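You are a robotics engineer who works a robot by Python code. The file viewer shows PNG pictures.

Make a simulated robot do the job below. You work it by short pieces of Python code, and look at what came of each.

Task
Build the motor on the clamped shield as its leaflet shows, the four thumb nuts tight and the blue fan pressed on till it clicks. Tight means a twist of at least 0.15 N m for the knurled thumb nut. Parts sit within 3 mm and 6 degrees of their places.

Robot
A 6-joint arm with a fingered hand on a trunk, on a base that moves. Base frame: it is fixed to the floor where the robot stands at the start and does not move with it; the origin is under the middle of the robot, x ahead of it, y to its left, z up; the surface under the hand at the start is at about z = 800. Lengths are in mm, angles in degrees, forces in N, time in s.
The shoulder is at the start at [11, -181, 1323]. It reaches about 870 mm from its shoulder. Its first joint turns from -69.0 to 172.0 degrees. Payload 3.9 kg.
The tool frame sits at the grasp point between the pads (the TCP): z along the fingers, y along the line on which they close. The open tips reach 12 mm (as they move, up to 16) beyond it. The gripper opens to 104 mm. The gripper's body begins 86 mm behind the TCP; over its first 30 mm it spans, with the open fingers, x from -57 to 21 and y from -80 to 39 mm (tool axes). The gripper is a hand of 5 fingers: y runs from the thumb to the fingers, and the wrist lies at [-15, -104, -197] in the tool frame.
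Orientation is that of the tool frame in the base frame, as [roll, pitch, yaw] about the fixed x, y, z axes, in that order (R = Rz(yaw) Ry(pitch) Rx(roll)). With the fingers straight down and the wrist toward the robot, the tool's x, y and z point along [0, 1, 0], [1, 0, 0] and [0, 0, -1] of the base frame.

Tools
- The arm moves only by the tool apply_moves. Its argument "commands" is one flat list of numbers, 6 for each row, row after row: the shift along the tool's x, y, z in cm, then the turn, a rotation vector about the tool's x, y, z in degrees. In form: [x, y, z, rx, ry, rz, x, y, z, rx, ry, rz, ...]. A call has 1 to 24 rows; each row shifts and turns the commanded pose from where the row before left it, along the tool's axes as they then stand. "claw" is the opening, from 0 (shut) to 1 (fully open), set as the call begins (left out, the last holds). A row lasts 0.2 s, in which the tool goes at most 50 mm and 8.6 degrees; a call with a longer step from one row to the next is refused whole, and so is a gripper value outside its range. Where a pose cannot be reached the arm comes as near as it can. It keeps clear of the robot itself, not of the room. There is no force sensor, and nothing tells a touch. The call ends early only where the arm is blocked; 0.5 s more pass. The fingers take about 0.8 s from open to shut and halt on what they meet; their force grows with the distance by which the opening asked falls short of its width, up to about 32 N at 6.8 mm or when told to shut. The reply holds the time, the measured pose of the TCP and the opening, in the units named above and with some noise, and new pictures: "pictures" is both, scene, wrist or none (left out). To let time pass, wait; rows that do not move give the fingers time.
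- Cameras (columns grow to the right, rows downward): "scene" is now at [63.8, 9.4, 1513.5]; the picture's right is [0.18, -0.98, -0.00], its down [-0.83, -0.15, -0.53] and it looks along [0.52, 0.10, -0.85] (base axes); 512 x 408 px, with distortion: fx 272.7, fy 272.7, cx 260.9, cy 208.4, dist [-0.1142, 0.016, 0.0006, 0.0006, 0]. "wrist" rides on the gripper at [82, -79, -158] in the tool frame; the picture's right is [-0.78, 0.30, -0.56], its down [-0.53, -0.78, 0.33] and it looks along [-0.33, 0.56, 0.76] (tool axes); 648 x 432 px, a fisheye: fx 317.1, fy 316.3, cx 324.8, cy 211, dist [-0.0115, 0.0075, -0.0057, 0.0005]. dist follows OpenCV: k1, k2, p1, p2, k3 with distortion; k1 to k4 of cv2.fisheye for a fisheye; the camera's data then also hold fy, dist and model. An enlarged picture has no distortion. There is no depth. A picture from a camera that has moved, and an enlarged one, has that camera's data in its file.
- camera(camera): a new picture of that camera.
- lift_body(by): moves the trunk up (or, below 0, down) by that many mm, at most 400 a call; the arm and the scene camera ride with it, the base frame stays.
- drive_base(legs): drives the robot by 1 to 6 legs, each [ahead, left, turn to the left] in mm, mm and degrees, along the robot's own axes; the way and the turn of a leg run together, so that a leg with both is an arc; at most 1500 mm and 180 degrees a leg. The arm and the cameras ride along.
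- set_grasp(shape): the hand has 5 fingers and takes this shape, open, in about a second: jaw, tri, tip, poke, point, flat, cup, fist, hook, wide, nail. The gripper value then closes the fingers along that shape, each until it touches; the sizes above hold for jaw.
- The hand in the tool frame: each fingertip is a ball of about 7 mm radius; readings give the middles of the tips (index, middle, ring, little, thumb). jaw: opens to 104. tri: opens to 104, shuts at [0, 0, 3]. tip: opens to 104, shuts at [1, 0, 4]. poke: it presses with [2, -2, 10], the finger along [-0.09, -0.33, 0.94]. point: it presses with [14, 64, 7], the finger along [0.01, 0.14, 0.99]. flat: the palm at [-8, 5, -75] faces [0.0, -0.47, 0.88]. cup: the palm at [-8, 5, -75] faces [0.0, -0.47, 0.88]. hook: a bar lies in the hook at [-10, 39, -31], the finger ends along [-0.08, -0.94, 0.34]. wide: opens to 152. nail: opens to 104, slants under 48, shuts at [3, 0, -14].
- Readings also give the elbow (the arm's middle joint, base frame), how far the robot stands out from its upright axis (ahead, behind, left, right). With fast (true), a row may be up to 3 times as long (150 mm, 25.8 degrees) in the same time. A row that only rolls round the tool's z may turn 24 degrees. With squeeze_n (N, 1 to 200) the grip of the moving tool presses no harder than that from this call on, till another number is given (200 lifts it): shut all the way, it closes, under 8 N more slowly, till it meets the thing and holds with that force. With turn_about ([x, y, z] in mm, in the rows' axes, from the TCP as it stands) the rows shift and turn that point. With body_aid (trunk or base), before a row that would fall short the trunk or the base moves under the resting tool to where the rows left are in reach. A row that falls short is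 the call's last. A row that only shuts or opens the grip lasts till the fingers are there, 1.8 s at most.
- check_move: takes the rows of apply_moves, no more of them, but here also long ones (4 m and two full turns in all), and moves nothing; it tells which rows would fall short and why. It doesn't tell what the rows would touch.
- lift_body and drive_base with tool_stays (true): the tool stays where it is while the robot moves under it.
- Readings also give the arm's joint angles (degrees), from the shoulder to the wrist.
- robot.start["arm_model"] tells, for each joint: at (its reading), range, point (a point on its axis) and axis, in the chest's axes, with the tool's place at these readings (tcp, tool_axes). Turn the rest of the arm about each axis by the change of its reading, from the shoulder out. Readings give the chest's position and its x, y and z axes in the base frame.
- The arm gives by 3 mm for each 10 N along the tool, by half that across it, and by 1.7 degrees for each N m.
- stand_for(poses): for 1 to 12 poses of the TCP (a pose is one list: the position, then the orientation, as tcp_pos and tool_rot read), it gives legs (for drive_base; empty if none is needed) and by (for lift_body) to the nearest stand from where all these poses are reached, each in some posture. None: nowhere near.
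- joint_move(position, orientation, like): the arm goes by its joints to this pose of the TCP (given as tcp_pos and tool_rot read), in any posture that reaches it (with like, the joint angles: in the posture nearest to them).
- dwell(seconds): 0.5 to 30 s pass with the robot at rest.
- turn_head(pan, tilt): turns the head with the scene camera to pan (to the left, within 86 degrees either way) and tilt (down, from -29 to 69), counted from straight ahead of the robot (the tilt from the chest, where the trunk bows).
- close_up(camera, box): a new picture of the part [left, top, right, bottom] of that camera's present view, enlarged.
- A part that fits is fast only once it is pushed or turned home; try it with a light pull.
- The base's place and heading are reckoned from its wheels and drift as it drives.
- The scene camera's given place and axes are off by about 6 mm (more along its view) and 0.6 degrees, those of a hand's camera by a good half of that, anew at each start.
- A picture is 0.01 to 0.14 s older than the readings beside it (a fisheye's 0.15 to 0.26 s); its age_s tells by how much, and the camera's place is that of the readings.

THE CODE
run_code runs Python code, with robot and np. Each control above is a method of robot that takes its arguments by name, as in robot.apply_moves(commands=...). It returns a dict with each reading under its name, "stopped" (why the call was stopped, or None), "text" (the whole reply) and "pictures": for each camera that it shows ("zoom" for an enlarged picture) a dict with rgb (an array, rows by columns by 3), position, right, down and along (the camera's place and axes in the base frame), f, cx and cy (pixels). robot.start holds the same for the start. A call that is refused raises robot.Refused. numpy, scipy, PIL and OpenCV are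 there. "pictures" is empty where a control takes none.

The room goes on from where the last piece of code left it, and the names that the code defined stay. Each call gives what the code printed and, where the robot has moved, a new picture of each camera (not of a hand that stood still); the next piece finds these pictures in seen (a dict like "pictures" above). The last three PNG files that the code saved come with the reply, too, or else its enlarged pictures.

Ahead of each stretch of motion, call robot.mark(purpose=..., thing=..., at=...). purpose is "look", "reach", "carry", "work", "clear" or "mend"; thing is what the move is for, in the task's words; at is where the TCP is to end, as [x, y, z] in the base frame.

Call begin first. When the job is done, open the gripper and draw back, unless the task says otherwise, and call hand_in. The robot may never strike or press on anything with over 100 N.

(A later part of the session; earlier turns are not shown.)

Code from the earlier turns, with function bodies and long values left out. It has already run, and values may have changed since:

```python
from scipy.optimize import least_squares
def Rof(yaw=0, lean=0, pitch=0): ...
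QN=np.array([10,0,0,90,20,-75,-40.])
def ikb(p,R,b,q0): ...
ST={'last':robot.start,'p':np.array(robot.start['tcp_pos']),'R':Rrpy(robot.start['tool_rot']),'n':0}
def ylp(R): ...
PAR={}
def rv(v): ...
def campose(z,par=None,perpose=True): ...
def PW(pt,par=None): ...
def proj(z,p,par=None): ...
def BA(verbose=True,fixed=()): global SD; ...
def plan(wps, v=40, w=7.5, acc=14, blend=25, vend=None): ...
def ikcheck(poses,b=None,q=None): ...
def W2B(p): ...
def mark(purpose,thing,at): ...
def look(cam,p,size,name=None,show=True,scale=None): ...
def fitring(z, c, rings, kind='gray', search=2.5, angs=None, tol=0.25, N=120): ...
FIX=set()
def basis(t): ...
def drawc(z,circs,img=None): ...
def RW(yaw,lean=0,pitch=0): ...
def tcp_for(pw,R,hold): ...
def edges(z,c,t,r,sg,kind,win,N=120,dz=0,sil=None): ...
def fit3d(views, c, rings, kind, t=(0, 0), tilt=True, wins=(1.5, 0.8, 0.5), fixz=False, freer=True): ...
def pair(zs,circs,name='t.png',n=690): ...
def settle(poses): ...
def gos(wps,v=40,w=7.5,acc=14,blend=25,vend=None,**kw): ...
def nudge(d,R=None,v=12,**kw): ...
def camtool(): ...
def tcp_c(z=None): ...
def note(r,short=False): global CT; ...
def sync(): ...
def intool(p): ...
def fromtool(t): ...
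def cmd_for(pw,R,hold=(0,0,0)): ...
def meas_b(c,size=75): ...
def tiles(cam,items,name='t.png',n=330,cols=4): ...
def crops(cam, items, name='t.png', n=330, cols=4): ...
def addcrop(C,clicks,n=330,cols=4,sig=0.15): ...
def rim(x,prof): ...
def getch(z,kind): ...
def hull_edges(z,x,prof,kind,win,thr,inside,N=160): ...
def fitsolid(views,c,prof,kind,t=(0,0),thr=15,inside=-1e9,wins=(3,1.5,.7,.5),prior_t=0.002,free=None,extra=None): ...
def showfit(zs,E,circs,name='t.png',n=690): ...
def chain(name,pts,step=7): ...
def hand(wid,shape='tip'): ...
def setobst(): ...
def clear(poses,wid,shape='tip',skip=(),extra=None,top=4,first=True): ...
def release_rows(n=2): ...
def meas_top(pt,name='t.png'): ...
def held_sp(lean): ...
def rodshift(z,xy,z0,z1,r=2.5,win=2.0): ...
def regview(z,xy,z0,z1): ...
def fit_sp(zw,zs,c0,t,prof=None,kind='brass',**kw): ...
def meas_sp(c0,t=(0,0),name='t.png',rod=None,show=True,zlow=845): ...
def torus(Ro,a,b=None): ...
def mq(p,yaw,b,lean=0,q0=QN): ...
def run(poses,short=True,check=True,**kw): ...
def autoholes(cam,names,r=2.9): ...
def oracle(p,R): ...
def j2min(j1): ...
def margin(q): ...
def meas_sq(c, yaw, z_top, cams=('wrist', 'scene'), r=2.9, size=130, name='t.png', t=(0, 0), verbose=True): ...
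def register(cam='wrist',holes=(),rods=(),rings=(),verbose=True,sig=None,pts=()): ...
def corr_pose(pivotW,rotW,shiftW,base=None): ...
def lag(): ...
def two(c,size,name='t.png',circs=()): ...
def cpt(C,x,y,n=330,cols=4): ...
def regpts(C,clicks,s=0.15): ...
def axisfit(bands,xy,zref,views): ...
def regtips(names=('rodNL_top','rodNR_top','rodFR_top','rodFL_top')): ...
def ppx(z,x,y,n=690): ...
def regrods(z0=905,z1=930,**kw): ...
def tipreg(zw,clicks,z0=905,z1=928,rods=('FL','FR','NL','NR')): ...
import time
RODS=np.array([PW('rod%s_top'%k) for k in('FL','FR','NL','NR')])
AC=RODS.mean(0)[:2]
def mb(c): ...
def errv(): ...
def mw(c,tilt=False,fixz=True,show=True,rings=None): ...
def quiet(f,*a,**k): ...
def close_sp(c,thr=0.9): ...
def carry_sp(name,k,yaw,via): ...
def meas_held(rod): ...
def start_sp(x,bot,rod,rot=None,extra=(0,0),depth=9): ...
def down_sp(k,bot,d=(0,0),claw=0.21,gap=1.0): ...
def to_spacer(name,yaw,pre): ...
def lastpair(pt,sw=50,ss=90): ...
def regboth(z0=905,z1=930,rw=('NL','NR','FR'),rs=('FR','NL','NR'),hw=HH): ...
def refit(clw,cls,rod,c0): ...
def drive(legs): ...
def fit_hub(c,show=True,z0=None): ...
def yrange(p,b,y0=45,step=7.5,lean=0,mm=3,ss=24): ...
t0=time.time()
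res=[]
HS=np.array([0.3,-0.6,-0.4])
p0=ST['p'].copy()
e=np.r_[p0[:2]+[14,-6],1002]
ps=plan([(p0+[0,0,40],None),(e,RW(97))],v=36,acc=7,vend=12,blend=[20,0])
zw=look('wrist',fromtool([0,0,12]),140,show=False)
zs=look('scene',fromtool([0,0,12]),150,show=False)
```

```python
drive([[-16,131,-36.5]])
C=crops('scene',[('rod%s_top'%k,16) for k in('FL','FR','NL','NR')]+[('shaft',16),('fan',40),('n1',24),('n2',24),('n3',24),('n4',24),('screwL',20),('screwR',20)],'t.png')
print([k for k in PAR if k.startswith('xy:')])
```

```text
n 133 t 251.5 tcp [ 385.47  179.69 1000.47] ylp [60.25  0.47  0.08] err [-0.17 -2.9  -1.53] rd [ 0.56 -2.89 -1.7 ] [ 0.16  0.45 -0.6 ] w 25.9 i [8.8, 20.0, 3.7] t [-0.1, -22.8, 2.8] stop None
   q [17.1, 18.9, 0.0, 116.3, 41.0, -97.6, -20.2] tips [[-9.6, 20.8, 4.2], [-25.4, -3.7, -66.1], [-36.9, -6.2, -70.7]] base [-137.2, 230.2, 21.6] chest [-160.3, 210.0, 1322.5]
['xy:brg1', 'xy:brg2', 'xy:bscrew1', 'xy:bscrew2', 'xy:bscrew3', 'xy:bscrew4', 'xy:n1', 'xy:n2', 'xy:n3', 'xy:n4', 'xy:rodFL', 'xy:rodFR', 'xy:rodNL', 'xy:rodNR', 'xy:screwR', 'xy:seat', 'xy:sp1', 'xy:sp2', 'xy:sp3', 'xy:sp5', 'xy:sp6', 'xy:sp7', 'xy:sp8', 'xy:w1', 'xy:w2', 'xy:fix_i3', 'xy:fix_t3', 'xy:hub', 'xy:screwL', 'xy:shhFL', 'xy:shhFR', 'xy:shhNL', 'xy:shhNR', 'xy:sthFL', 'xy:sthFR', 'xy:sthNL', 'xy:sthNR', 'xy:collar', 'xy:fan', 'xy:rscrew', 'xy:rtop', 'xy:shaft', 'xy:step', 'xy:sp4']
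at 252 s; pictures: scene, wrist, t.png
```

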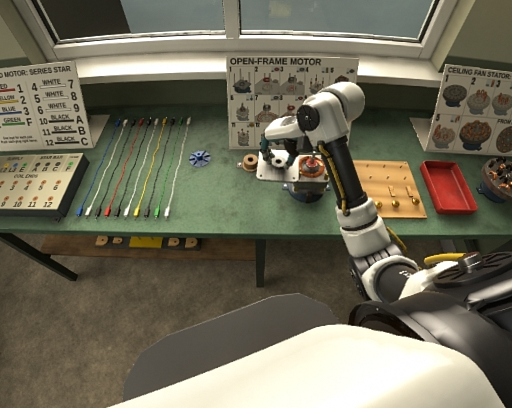

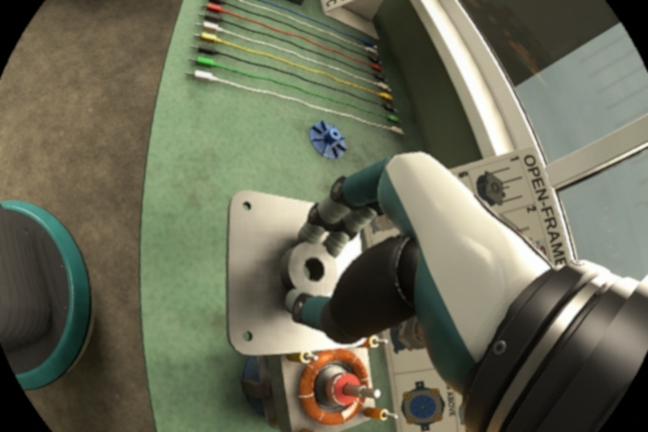

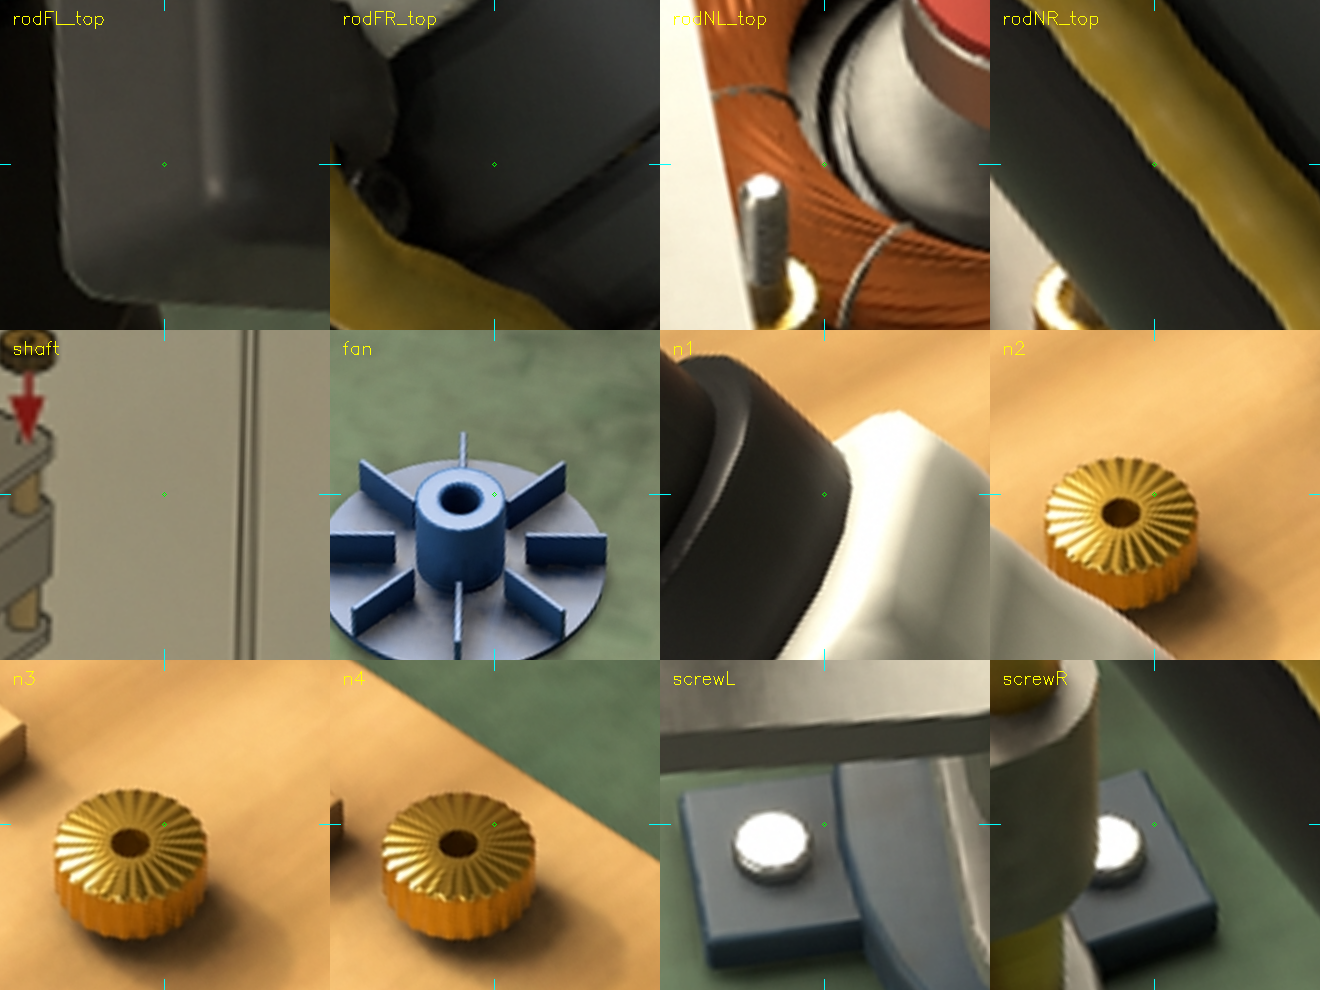

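```python
addcrop(C,[(764,186),(461,498),(1121,512),(130,843),(458,843),(772,839),(1108,845)])
BA(False,FIX); setobst()
RODS=np.array([PW('rod%s_top'%k) for k in('FL','FR','NL','NR')]); AC=RODS.mean(0)[:2]; print(AC)
SH=np.r_[AC+[-0.1,0.1],961.9]
ST['p']=ST['p']+[0.2,-2.5,-1.0]
R=RW(89.8-24.2-0.3); tgt=cmd_for(np.r_[AC,997],R,HS); print(tgt,ylp(R))
ps=settle(plan([(np.r_[(ST['p'][:2]*0.3+tgt[:2]*0.7),1003],None),(tgt,R)],v=30,acc=8,vend=8,blend=[30,0])); print(ikcheck(ps))
run(ps,short=False)
c=fromtool([0,0,30]); zw=look('wrist',c,170,show=False); zs=look('scene',c,175,show=False); pair([zw,zs],[(fromtool(HS),17.5)]+[(r_,1.5,(0,0),(255,0,0)) for r_ in RODS])
```

```text
BA rms 0.44 worst [('w1_ba', 'sp1', np.float64(2.0)), ('s_b8', 'sp1', np.float64(1.9)), ('w_rot', 'sthFR', np.float64(1.7)), ('w_rot', 'rodFL_top', np.float64(1.6))]
   m:scene [-4.03  3.93  7.93  0.53 -0.08 -0.98] +- [1.17 0.99 1.81 0.05 0.08 0.11]
   m:wrist [ 5.06 -0.46 -1.86  0.    0.07  0.1 ] +- [0.66 0.64 1.09 0.08 0.08 0.11]
   s:1 [ 0.93 -2.13  0.02] +- [0.59 0.59 0.06]
   s:2 [ 0.98 -1.5   0.06] +- [0.81 0.85 0.07]
   s:3 [0.57 0.72 0.13] +- [0.57 0.58 0.06]
   s:4 [1.06 5.04 0.45] +- [1.2  1.15 0.08]
   s:5 [ 2.01 -1.43  0.04] +- [0.9  0.94 0.07]
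[457.68  75.21]
[456.    77.06 996.8 ] [65.26  0.    0.  ]
{'margin': np.float64(20.2), 'sing': 70, 'err': np.float64(0.0), 'dq': np.float64(4.6), 'q': array([ 21.,  40.,   0.,  97.,  64., -86., -34.])}
n 134 t 254.4 tcp [453.75  75.32 997.51] ylp [64.63  0.42  0.1 ] err [-2.24 -1.73  0.71] rd [-1.5  -0.56 -0.7 ] [ 0.09  0.42 -0.63] w 26.0 i [8.5, 19.0, 3.7] t [-0.1, -22.8, 2.8] stop None
   q [21.3, 39.1, 0.0, 98.8, 62.8, -87.2, -31.7] tips [[-9.6, 20.8, 4.2], [-25.4, -3.7, -66.1], [-36.9, -6.2, -70.7]] base [-137.2, 230.2, 21.7] chest [-160.6, 209.8, 1322.5]
at 254 s; pictures: scene, wrist, t.png
```

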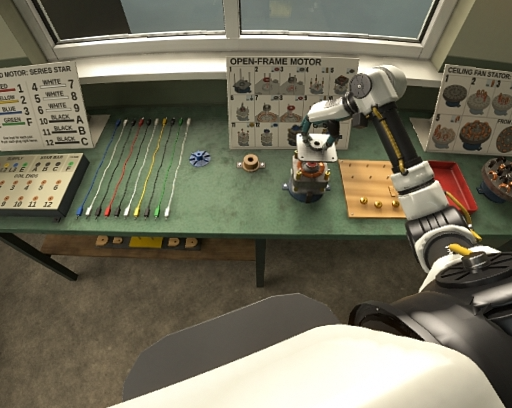

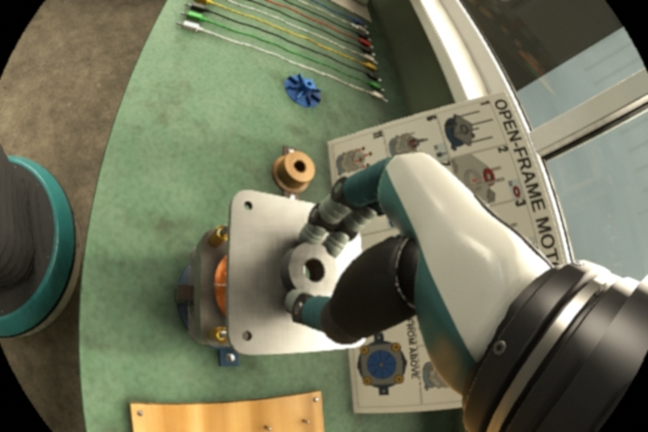

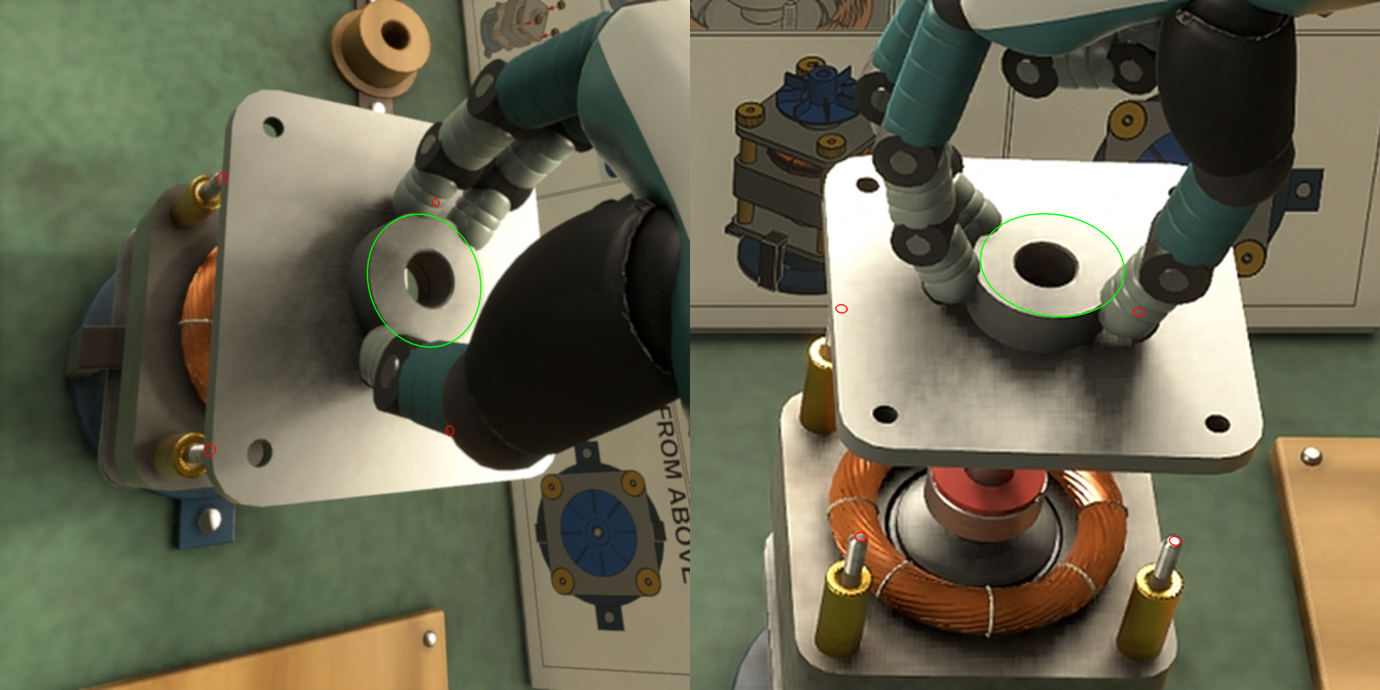

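```python
for k in ['bscrew1','bscrew2','bscrew3','bscrew4','rscrew','screwR','screwL','fan']: print(k,PW(k))
Cs=crops('scene',[('rodNL_top',8),('rodNR_top',8),('fan',16),('screwL',10),('n2',14),('n3',14),('rscrew',10),('bscrew1',8)],'t.png')
Cw=crops('wrist',[('rodNL_top',8),('rodNR_top',8),('fan',16),('screwR',10),('rscrew',10),('bscrew1',8),('bscrew2',8),('bscrew3',8)],'u.png')
```

```text
bscrew1 [562.68 -54.59 813.12]
bscrew2 [352.79 -54.89 813.12]
bscrew3 [ 353.   -284.83  813.12]
bscrew4 [ 562.7  -284.59  813.12]
rscrew [548.   217.59 805.47]
screwR [457.63   7.22 809.89]
screwL [457.54 143.4  810.38]
fan [574.92 433.4  825.05]
at 254 s; pictures: t.png, u.png
```

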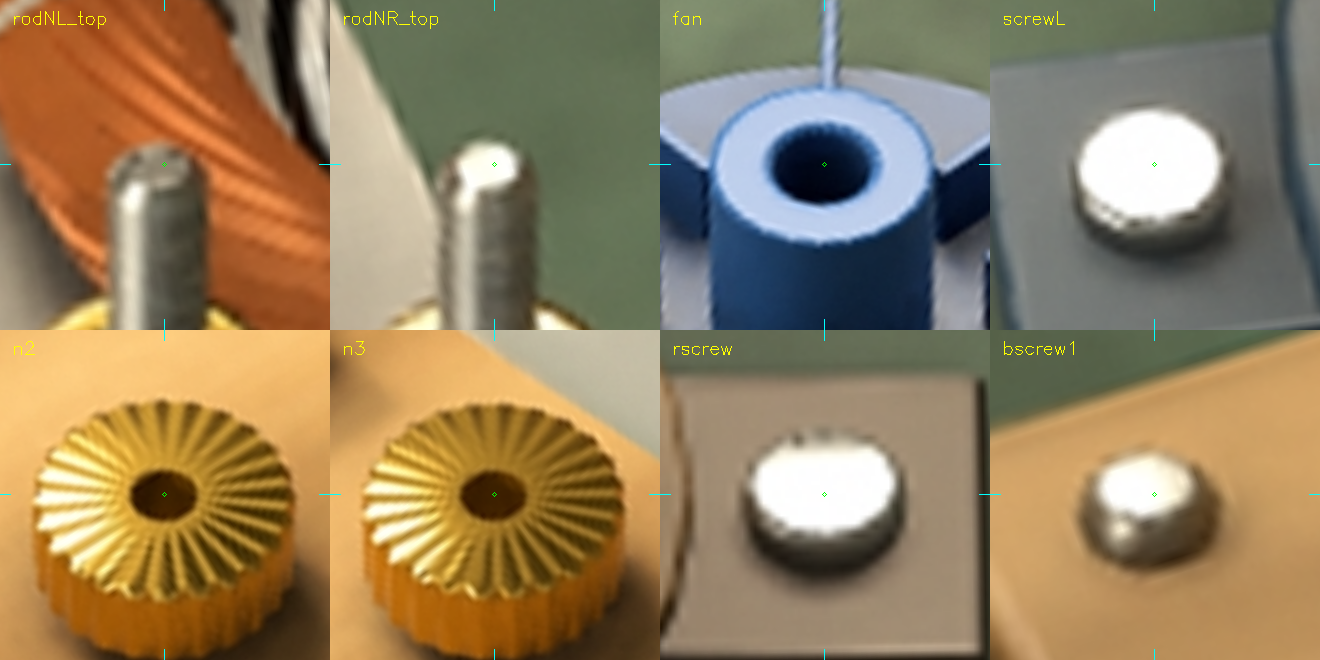

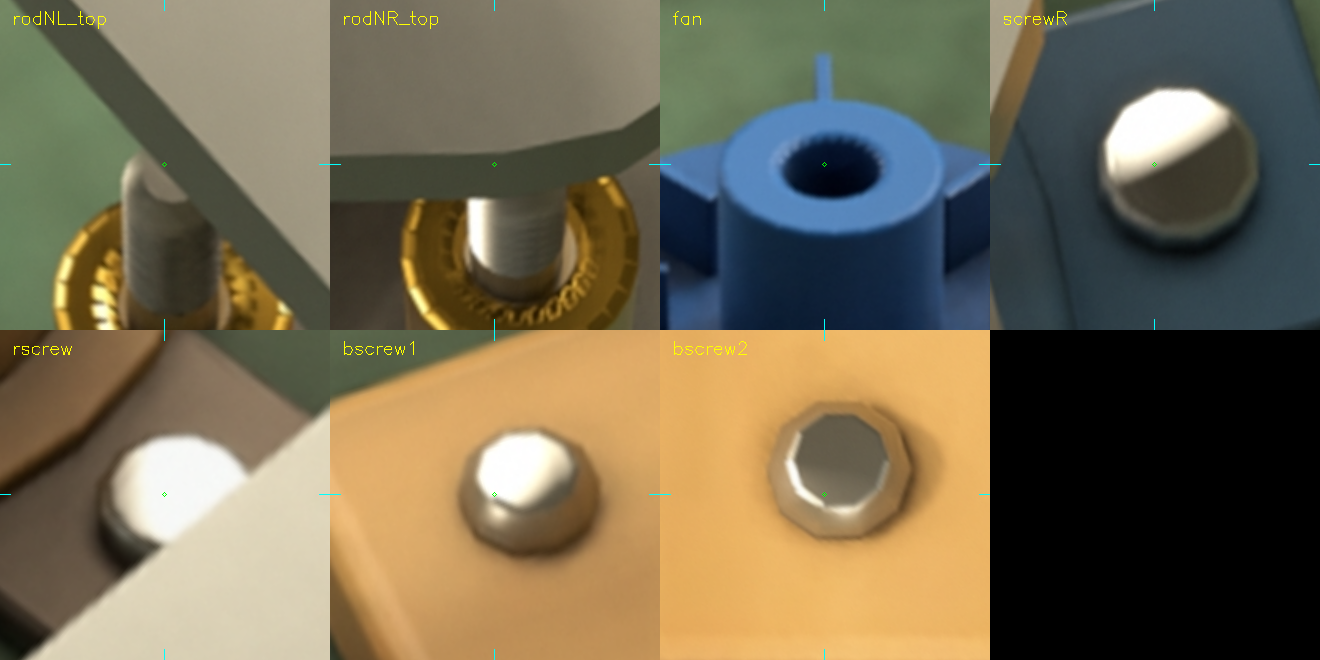

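```python
PAR['p:scene:%d'%ST['n']]=np.zeros(6); PAR['p:wrist:%d'%ST['n']]=np.zeros(6)
Ms=regpts(Cs,[(159,165),(490,164),(824,163),(1151,165),(164,495),(493,495)])
Mw=regpts(Cw,[(172,174),(831,166),(1180,160),(180,490),(528,474),(839,460)],s=0.25)
register('scene',(),[('NL',926,936),('NR',926,936)],pts=Ms,verbose=False)
register('wrist',(),[('NL',925,933),('NR',924,929)],pts=Mw,sig=[1.2,1.2,1.2,.15,.15,.15])
def meas_sh(c,yaw,t=(0,0),use=(('wrist',(2,3,4)),('scene',(0,1,2,3,4))),search=3.5,name='t.png'):
    # c: centre of the plate's top face
    L=np.array([[40,40,0],[40,-40,0],[-40,40,0],[-40,-40,0.],[0,0,12.2]]); rr=[2.9]*4+[7.5]; M=[]
    x0=np.r_[c,t,yaw]; pts=lambda x:x[:3]+L@(basis(x[3:5])@rv([0,0,x[5]])).T
    for cam,idx in use:
        for i in idx:
            p=pts(x0)[i]; z=look(cam,p,(40 if i<4 else 50) if cam=='wrist' else 80,show=False)
            if z is None: continue
            try: cc,rs,q=fitring(z,p,[(rr[i],1)],'log',search=search)
            except Exception: continue
            ok=q>0.6 and abs(rs[0]-rr[i])<.45; print('  ',cam,i,cc-p,rs,round(q,2),ok)
            if ok: M.append((z,i,proj(z,cc)))
    def f(x):
        P4=pts(x); out=[]
        for z,i,u in M:
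            o,Rc=campose(z); out+=list((proj(z,P4[i])-u)/(z['f']/((P4[i]-o)@Rc[:,2]))/0.12)
        return np.r_[out,(x-x0)/[10,10,10,5,5,10]]
    s=least_squares(f,x0,loss='soft_l1'); x=s.x; sd=np.sqrt(np.diag(np.linalg.inv(s.jac.T@s.jac)))
    print('shield',x,'sd',sd,'res',s.fun[:-6].round(1),'tool',intool(x[:3])); print('holes-rods',(pts(x)[:4]-RODS).round(2).tolist())
    zw=look('wrist',x[:3]-[0,0,8],150,show=False);zs=look('scene',x[:3]-[0,0,8],160,show=False)
    pair([zw,zs],[(p,r_,x[3:5]) for p,r_ in zip(pts(x),rr)]+[(r_,1.5,(0,0),(255,0,0)) for r_ in RODS],name); return x,pts(x)
x,P5=meas_sh(fromtool(HS+[0,0,12.2])+[0.5,1,0],0)
```

```text
reg scene [-0.02 -0.47 -0.03  0.01  0.    0.02] res [-1.45 -0.22  0.27 -0.24 -0.08  0.23 -0.52  0.3   0.11 -0.43 -0.71 -0.23 -0.06  0.16]
   NL 925 0.45 16.0 True
   NR 924 1.0 22.7 True
reg wrist [ 0.44  0.99 -1.6   0.11 -0.02  0.07] res [ 0.5  -0.69  0.39 -0.38  0.36 -0.16  0.38 -0.37 -1.69  0.92  0.01 -0.09  0.24 -0.2 ]
   wrist 2 [1.25 0.58 0.  ] [2.98] 1.0 True
   wrist 3 [-0.17  0.61  0.  ] [2.99] 1.0 True
   wrist 4 [ 0.36 -0.38  0.  ] [7.65] 0.67 True
   scene 0 [-0.52 -0.46  0.  ] [2.77] 1.0 True
   scene 1 [-2.65 -0.74  0.  ] [3.57] 0.26 False
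   scene 2 [1.06 0.41 0.  ] [2.79] 0.93 True
   scene 3 [-0.58  0.55  0.  ] [2.78] 1.0 True
   scene 4 [-0.45  0.18  0.  ] [7.71] 0.89 True
shield [456.23  74.39 984.67   0.33   1.1   -0.89] sd [0.13 0.06 0.17 0.23 0.16 0.12] res [-0.4  0.7 -0.4  0.9 -1.5  0.2 -0.3  0.1 -0.9 -0.7 -1.3 -0.5  0.4 -1.1] tool [-0.3   0.66 12.84]
holes-rods [[-0.75, -1.52, 44.52], [-2.15, -1.5, 44.08], [-0.81, -0.16, 46.06], [-2.12, -0.13, 45.62]]
at 254 s; pictures: t.png
```

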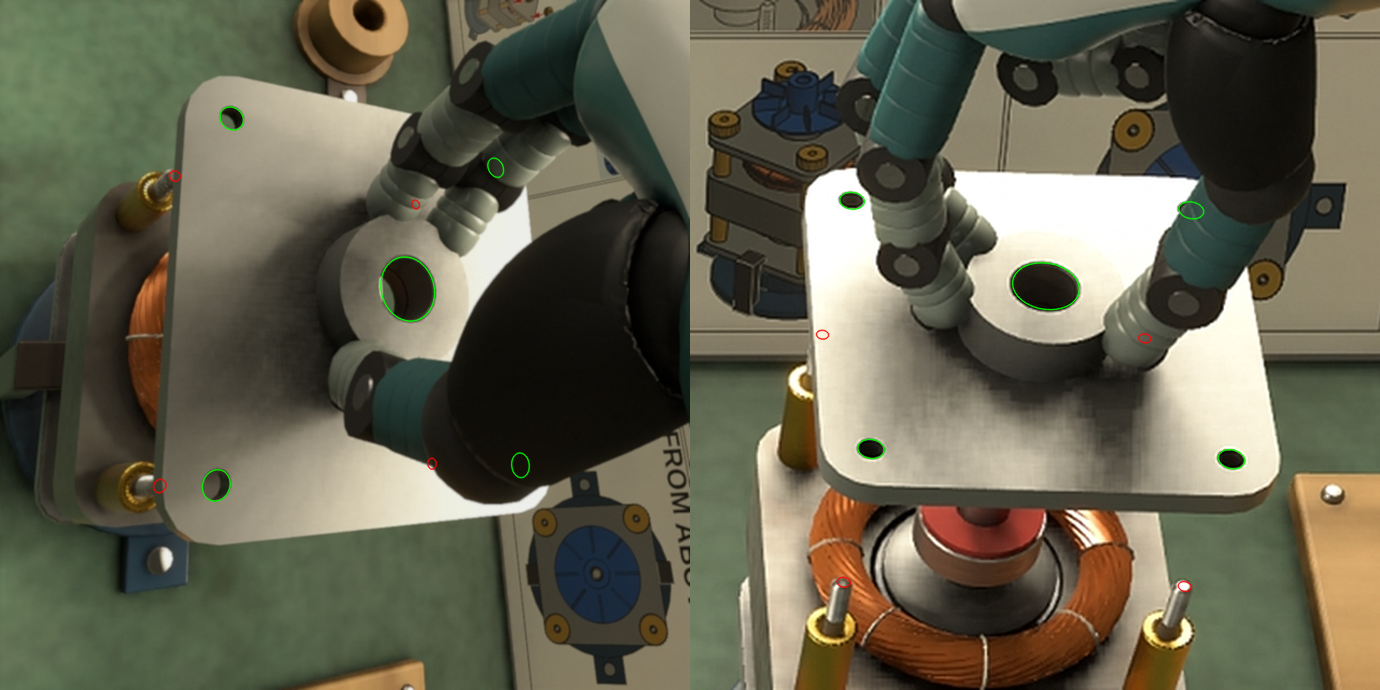

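```python
AYr=np.degrees(np.arctan2(*(RODS[0]+RODS[1]-RODS[2]-RODS[3])[1::-1])); print(AYr)
sh_=np.r_[AC-x[:2],0]+0.3*np.r_[errv()[:2],0]; print(sh_)
p,R=corr_pose(x[:3],[-x[3],-x[4],AYr-x[5]],sh_)
run(settle(plan([(p+[0,0,-6],R),(p+[0,0,950.3-x[2]],R)],v=9,acc=5,vend=4,blend=[2,0])))
def regfix(show=True):
    Cs=crops('scene',[('rodNL_top',8),('rodNR_top',8),('fan',16),('screwL',10)],'t.png')
    Cw=crops('wrist',[('fan',16),('screwR',10),('bscrew1',8),('bscrew2',8)],'u.png')
    return Cs,Cw
Cs,Cw=regfix()
```

```text
0.08409465493526318
[0.9  0.48 0.  ]
n 135 t 255.9 tcp [453.26  77.53 962.79] ylp [65.64 -0.49  0.04] err [-3.39 -0.08  0.37] rd [-3.66  0.7   0.38] [ 0.1   0.67 -0.59] w 25.4 i [8.5, 19.0, 3.7] t [-0.1, -22.8, 2.8] stop None
at 256 s; pictures: scene, wrist, t.png, u.png
```

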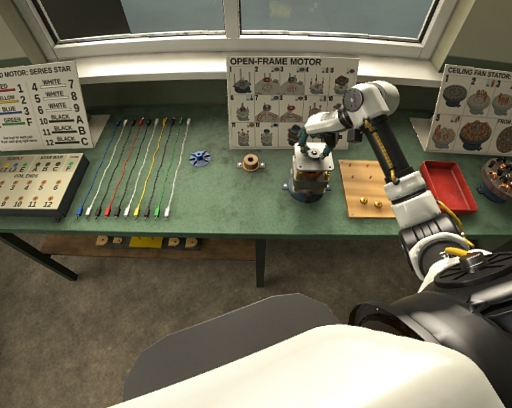

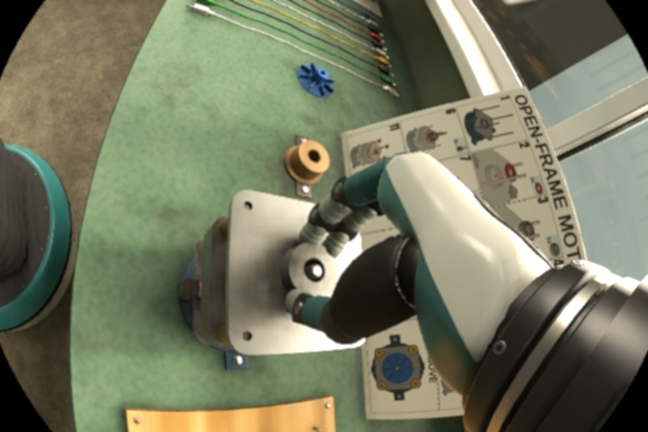

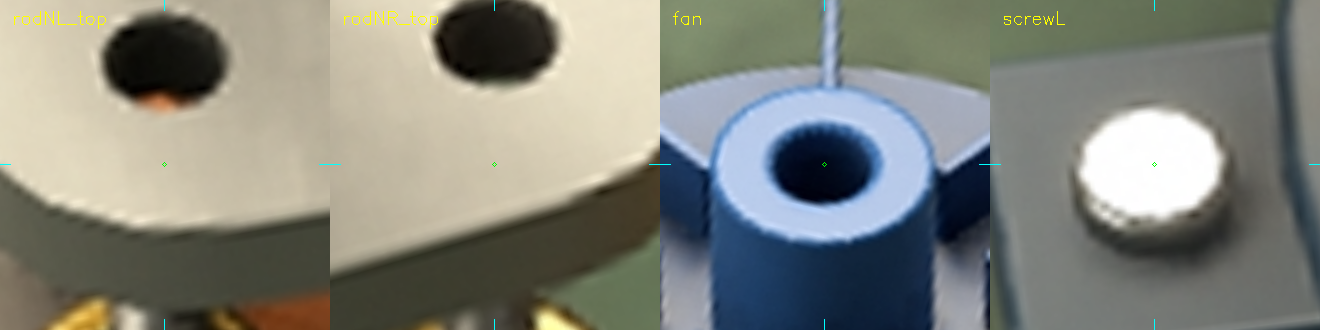

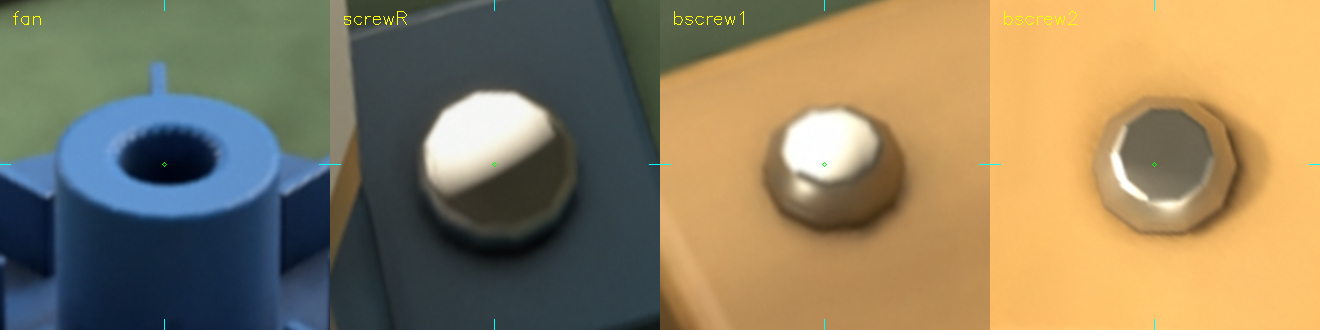

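```python
n=ST['n']; PAR['p:scene:%d'%n]=np.zeros(6); PAR['p:wrist:%d'%n]=np.zeros(6)
Mw=regpts(Cw,[(168,154),(499,164),(831,146),(1166,156)],s=0.2)
register('wrist',(),[],pts=Mw,sig=[1.2,1.2,1.2,.15,.15,.15])
PAR['p:scene:%d'%n]=PAR['p:scene:134'].copy()
x,P5=meas_sh(fromtool([-0.3,0.66,12.84]),0)
```

```text
reg wrist [ 0.41 -0.05 -1.59  0.05  0.03  0.08] res [-0.22 -0.17  0.86 -0.13 -0.9   0.48  0.2  -0.08]
   wrist 2 [-0.03 -1.    0.  ] [3.] 0.77 True
   wrist 3 [ 0.31 -1.14  0.  ] [3.02] 1.0 True
   wrist 4 [-0.41 -1.09  0.  ] [7.36] 1.0 True
   scene 0 [-0.78 -0.18  0.  ] [2.78] 0.85 True
   scene 1 [ 0.45 -0.28  0.  ] [2.81] 0.56 False
   scene 2 [-0.68 -1.14  0.  ] [2.82] 0.91 True
   scene 3 [ 0.53 -1.18  0.  ] [2.83] 0.96 True
   scene 4 [-0.2  -0.57  0.  ] [7.81] 0.79 True
shield [455.91  75.8  949.7    0.01   0.26   0.6 ] sd [0.18 0.08 0.25 0.3  0.25 0.12] res [-3.3  0.7  0.5 -0.1  1.9 -2.4  0.4  0.5 -0.2 -1.3 -0.4  1.2  0.7 -0. ] tool [-0.59 -0.   13.1 ]
holes-rods [[-2.1, 0.94, 9.92], [-1.42, 0.96, 9.9], [-2.18, 0.22, 10.29], [-1.41, 0.25, 10.26]]
at 256 s; pictures: t.png
```

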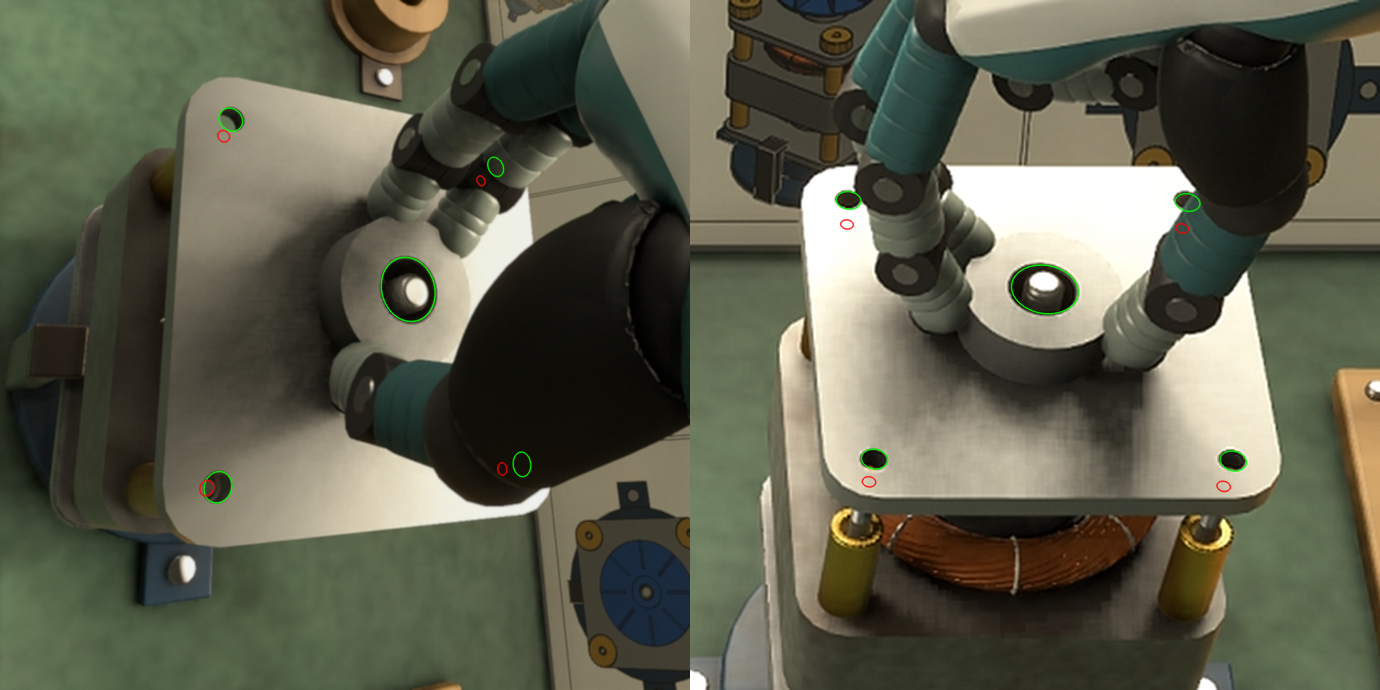

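```python
p,R=corr_pose(x[:3],[0,-0.2,-0.45],[1.55,-0.55,0])
run(settle([(p+[0,0,-0.7],R),(p+[0,0,-1.5],R),(p+[0,0,-4],R),(p+[0,0,-7],R)]))
def autoreg():
    n=ST['n']; PAR['p:scene:%d'%n]=PAR['p:scene:134'].copy()
    return crops('wrist',[('fan',16),('screwR',10),('bscrew1',8),('bscrew2',8)],'u.png')
Cw=autoreg()
x,P5=meas_sh(fromtool([-0.5,0.3,13.]),0)
```

```text
n 136 t 257.2 tcp [456.82  75.71 956.1 ] ylp [65.6  -0.94 -0.15] err [-1.34 -1.35  0.68] rd [-3.46 -0.36 -1.02] [ 0.08  0.38 -0.18] w 25.4 i [8.5, 19.0, 3.7] t [-0.1, -22.8, 2.8] stop None
   wrist 2 [0.22 0.51 0.  ] [3.02] 0.81 True
   wrist 3 [ 0.3 -0.4  0. ] [3.05] 0.97 True
   wrist 4 [ 0.19 -0.11  0.  ] [7.46] 0.67 True
   scene 0 [-2.23  0.66  0.  ] [2.77] 0.67 True
   scene 1 [-1.76  0.71  0.  ] [2.73] 0.54 False
   scene 2 [-1.75  0.17  0.  ] [2.84] 0.93 True
   scene 3 [-1.38  0.14  0.  ] [2.82] 0.9 True
   scene 4 [-1.85  0.48  0.  ] [7.84] 0.7 True
shield [459.99  74.28 941.15  -0.1    0.42   0.36] sd [0.54 0.13 0.67 0.6  0.49 0.14] res [-6.6 10.7 -2.2 -1.3 -7.1  2.1 -0.1 -0.1  0.7 -2.4 -1.7 -4.  -0.7 -2.7] tool [-0.81  0.44 14.97]
holes-rods [[2.15, -0.74, 1.18], [2.5, -0.73, 1.32], [2.07, -1.13, 1.77], [2.51, -1.11, 1.91]]
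at 257 s; pictures: scene, wrist, u.png, t.png
```

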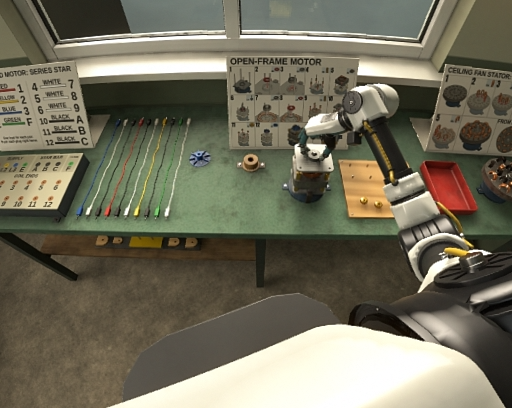

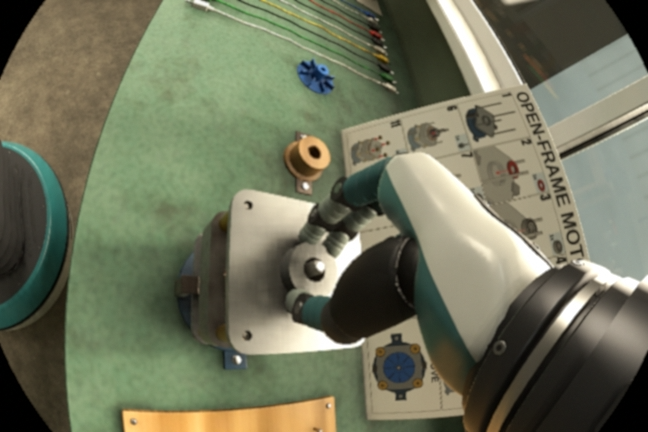

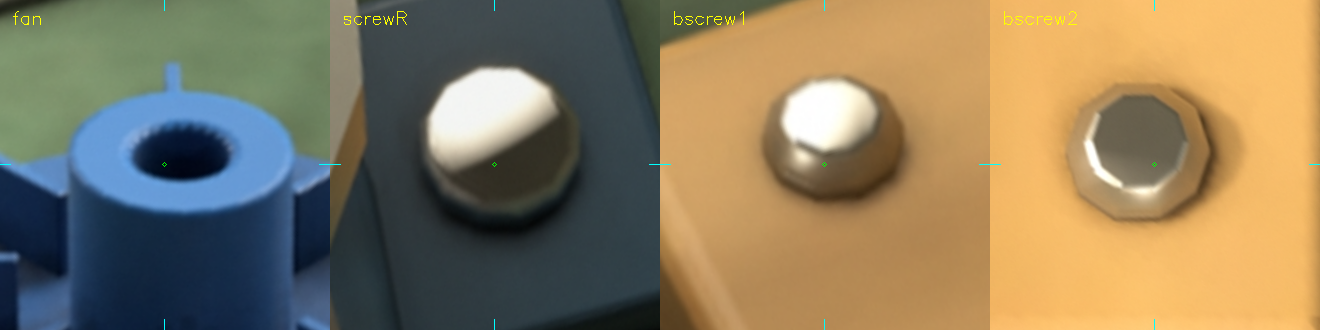

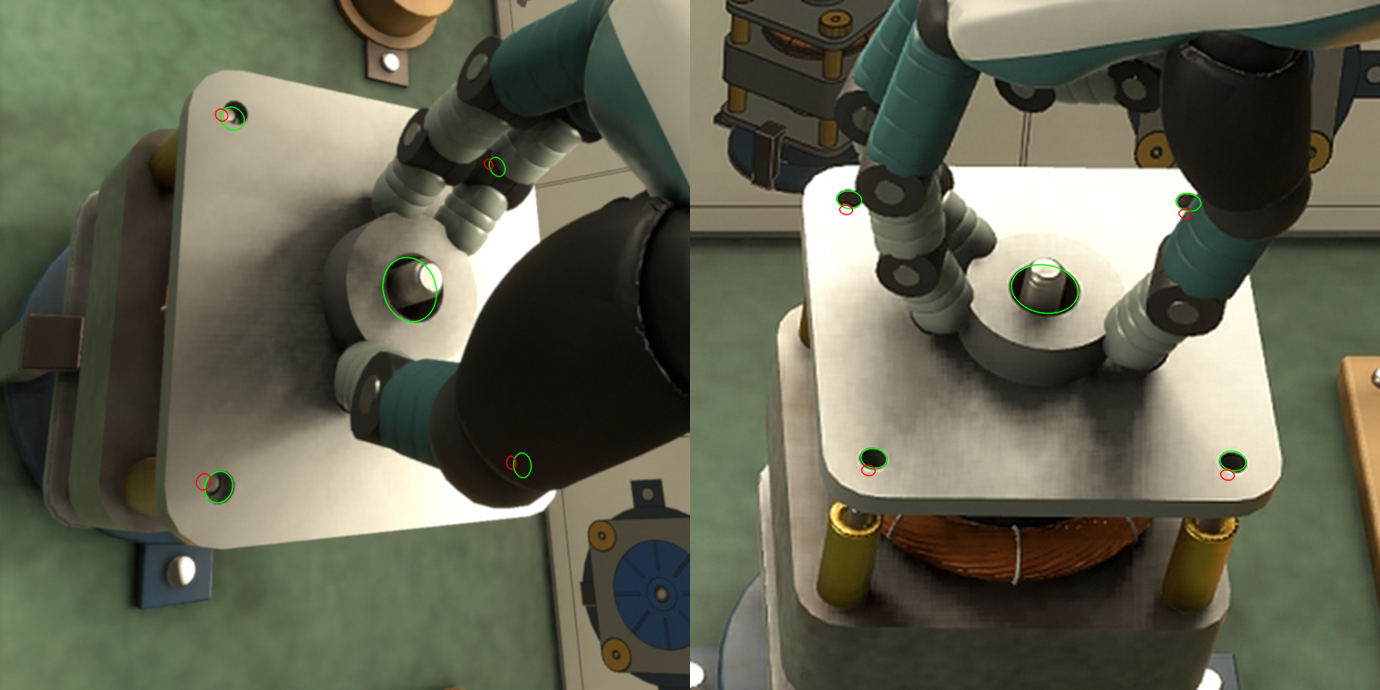

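```python
Mw=regpts(Cw,[(181,151),(501,140),(831,115),(1140,141)],s=0.2)
register('wrist',(),[],pts=Mw,sig=[1.2,1.2,1.2,.15,.15,.15])
x,P5=meas_sh(np.array([457.8,75.2,943.]),0.2,search=2)
C=crops('wrist',[(P5[2],7),(P5[3],7)],'u.png'); C=crops('scene',[(P5[0],9),(P5[1],9),(P5[2]-[0,0,8],16),(P5[3]-[0,0,8],16)],'v.png')
```

```text
reg wrist [-0.73  0.34 -2.13  0.11  0.06  0.08] res [-0.21 -0.2   0.79  0.08 -0.8   0.31  0.06 -0.19]
   wrist 2 [ 0.64 -0.81  0.  ] [2.99] 0.82 True
   wrist 3 [ 0.51 -0.83  0.  ] [3.01] 0.97 True
   wrist 4 [ 0.49 -0.93  0.  ] [7.9] 0.72 True
   scene 0 [-0.16 -0.42  0.  ] [2.79] 0.64 True
   scene 1 [ 0.01 -0.26  0.  ] [2.64] 0.5 False
   scene 2 [ 0.33 -0.6   0.  ] [2.84] 0.97 True
   scene 3 [ 0.33 -0.6   0.  ] [2.81] 0.88 True
   scene 4 [ 0.04 -0.48  0.  ] [7.85] 0.73 True
shield [458.56  74.52 942.26   0.19   0.39   0.28] sd [0.13 0.06 0.17 0.22 0.17 0.12] res [-0.5  0.5  0.6 -1.  -1.  -0.3  0.3  0.2  0.6 -0.6 -0.5  0.3  0.3 -0.6] tool [ 0.57  0.06 13.83]
holes-rods [[0.77, -0.56, 2.52], [1.01, -0.55, 2.25], [0.69, -0.84, 3.06], [1.02, -0.82, 2.8]]
at 257 s; pictures: t.png, u.png, v.png
```

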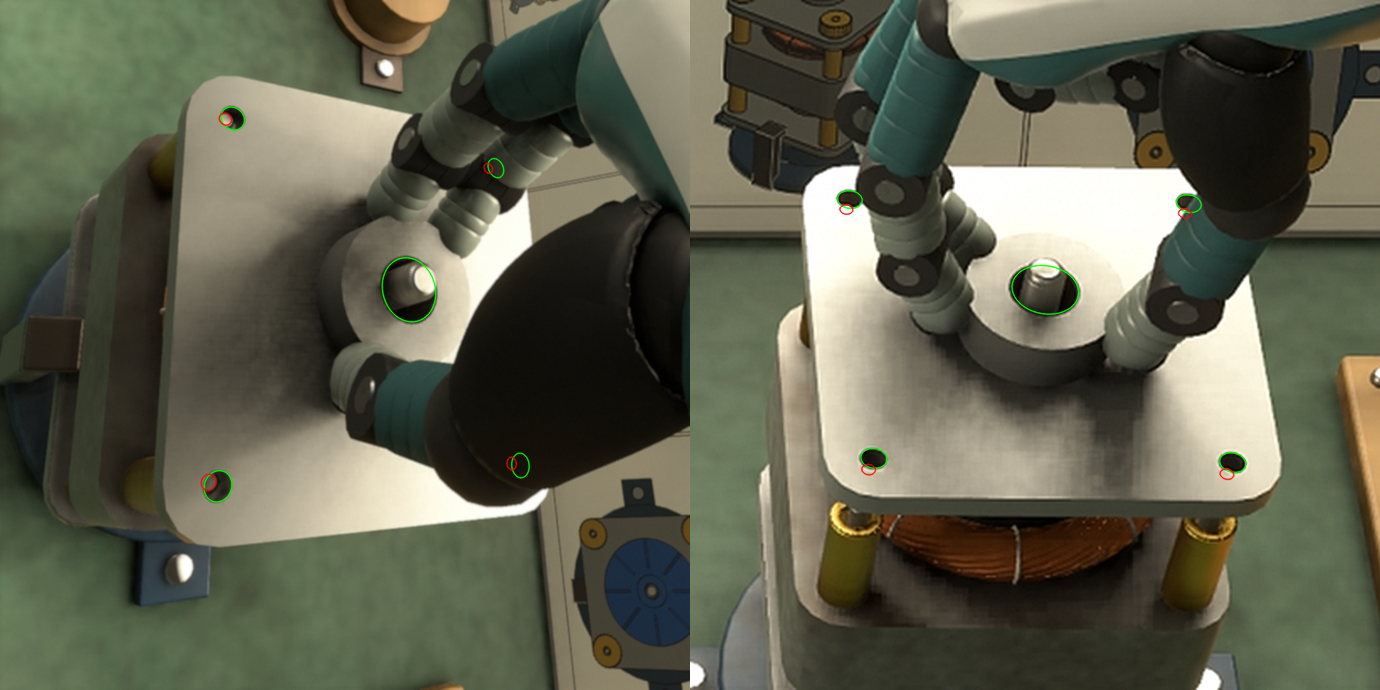

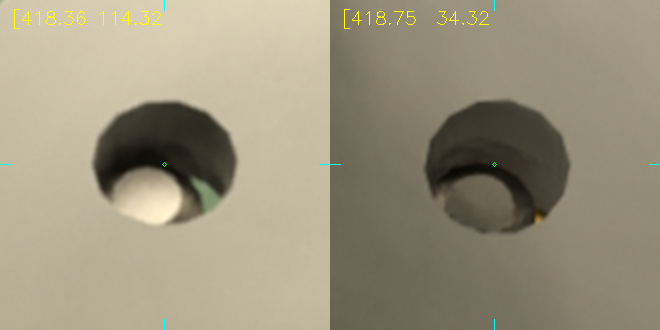

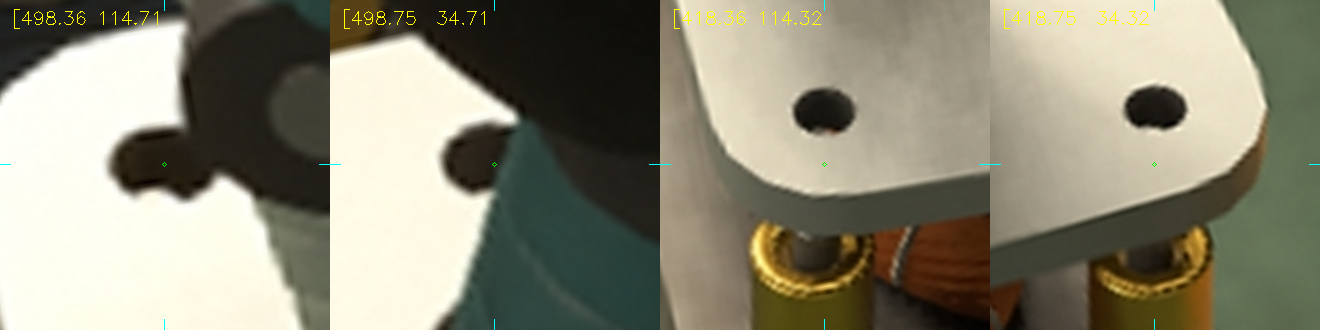

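```python
p,R=corr_pose(x[:3],[-0.15,-0.3,-0.15],[-0.5,0.55,0])
run(settle([(p+[0,0,-2],R),(p+[0,0,-5.5],R),(p+[0,0,-9],R),(p+[0,0,-12],R),(p+[0,0,-14.3],R)])); print(lag(),ST['last']['fingertips'])
Cw=autoreg()
zw,zs=two(np.r_[AC,922],150,circs=[(r_,1.5,(0,0),(255,0,0)) for r_ in RODS]+[(np.r_[r_[:2],929.3],2.9) for r_ in RODS])
```

```text
n 137 t 258.7 tcp [455.46  77.69 941.02] ylp [65.07 -1.26 -0.33] err [-2.13  0.05 -0.1 ] rd [-1.39  0.36 -0.22] [ 0.27  0.32 -0.56] w 25.4 i [8.5, 19.0, 3.7] t [-0.1, -22.8, 2.8] stop None
-0.15897693480570751 [[8.5, 19.0, 3.7], [-9.6, 20.8, 4.2], [-25.4, -3.7, -66.1], [-36.9, -6.2, -70.7], [-0.1, -22.8, 2.8]]
at 259 s; pictures: scene, wrist, u.png, t.png
```

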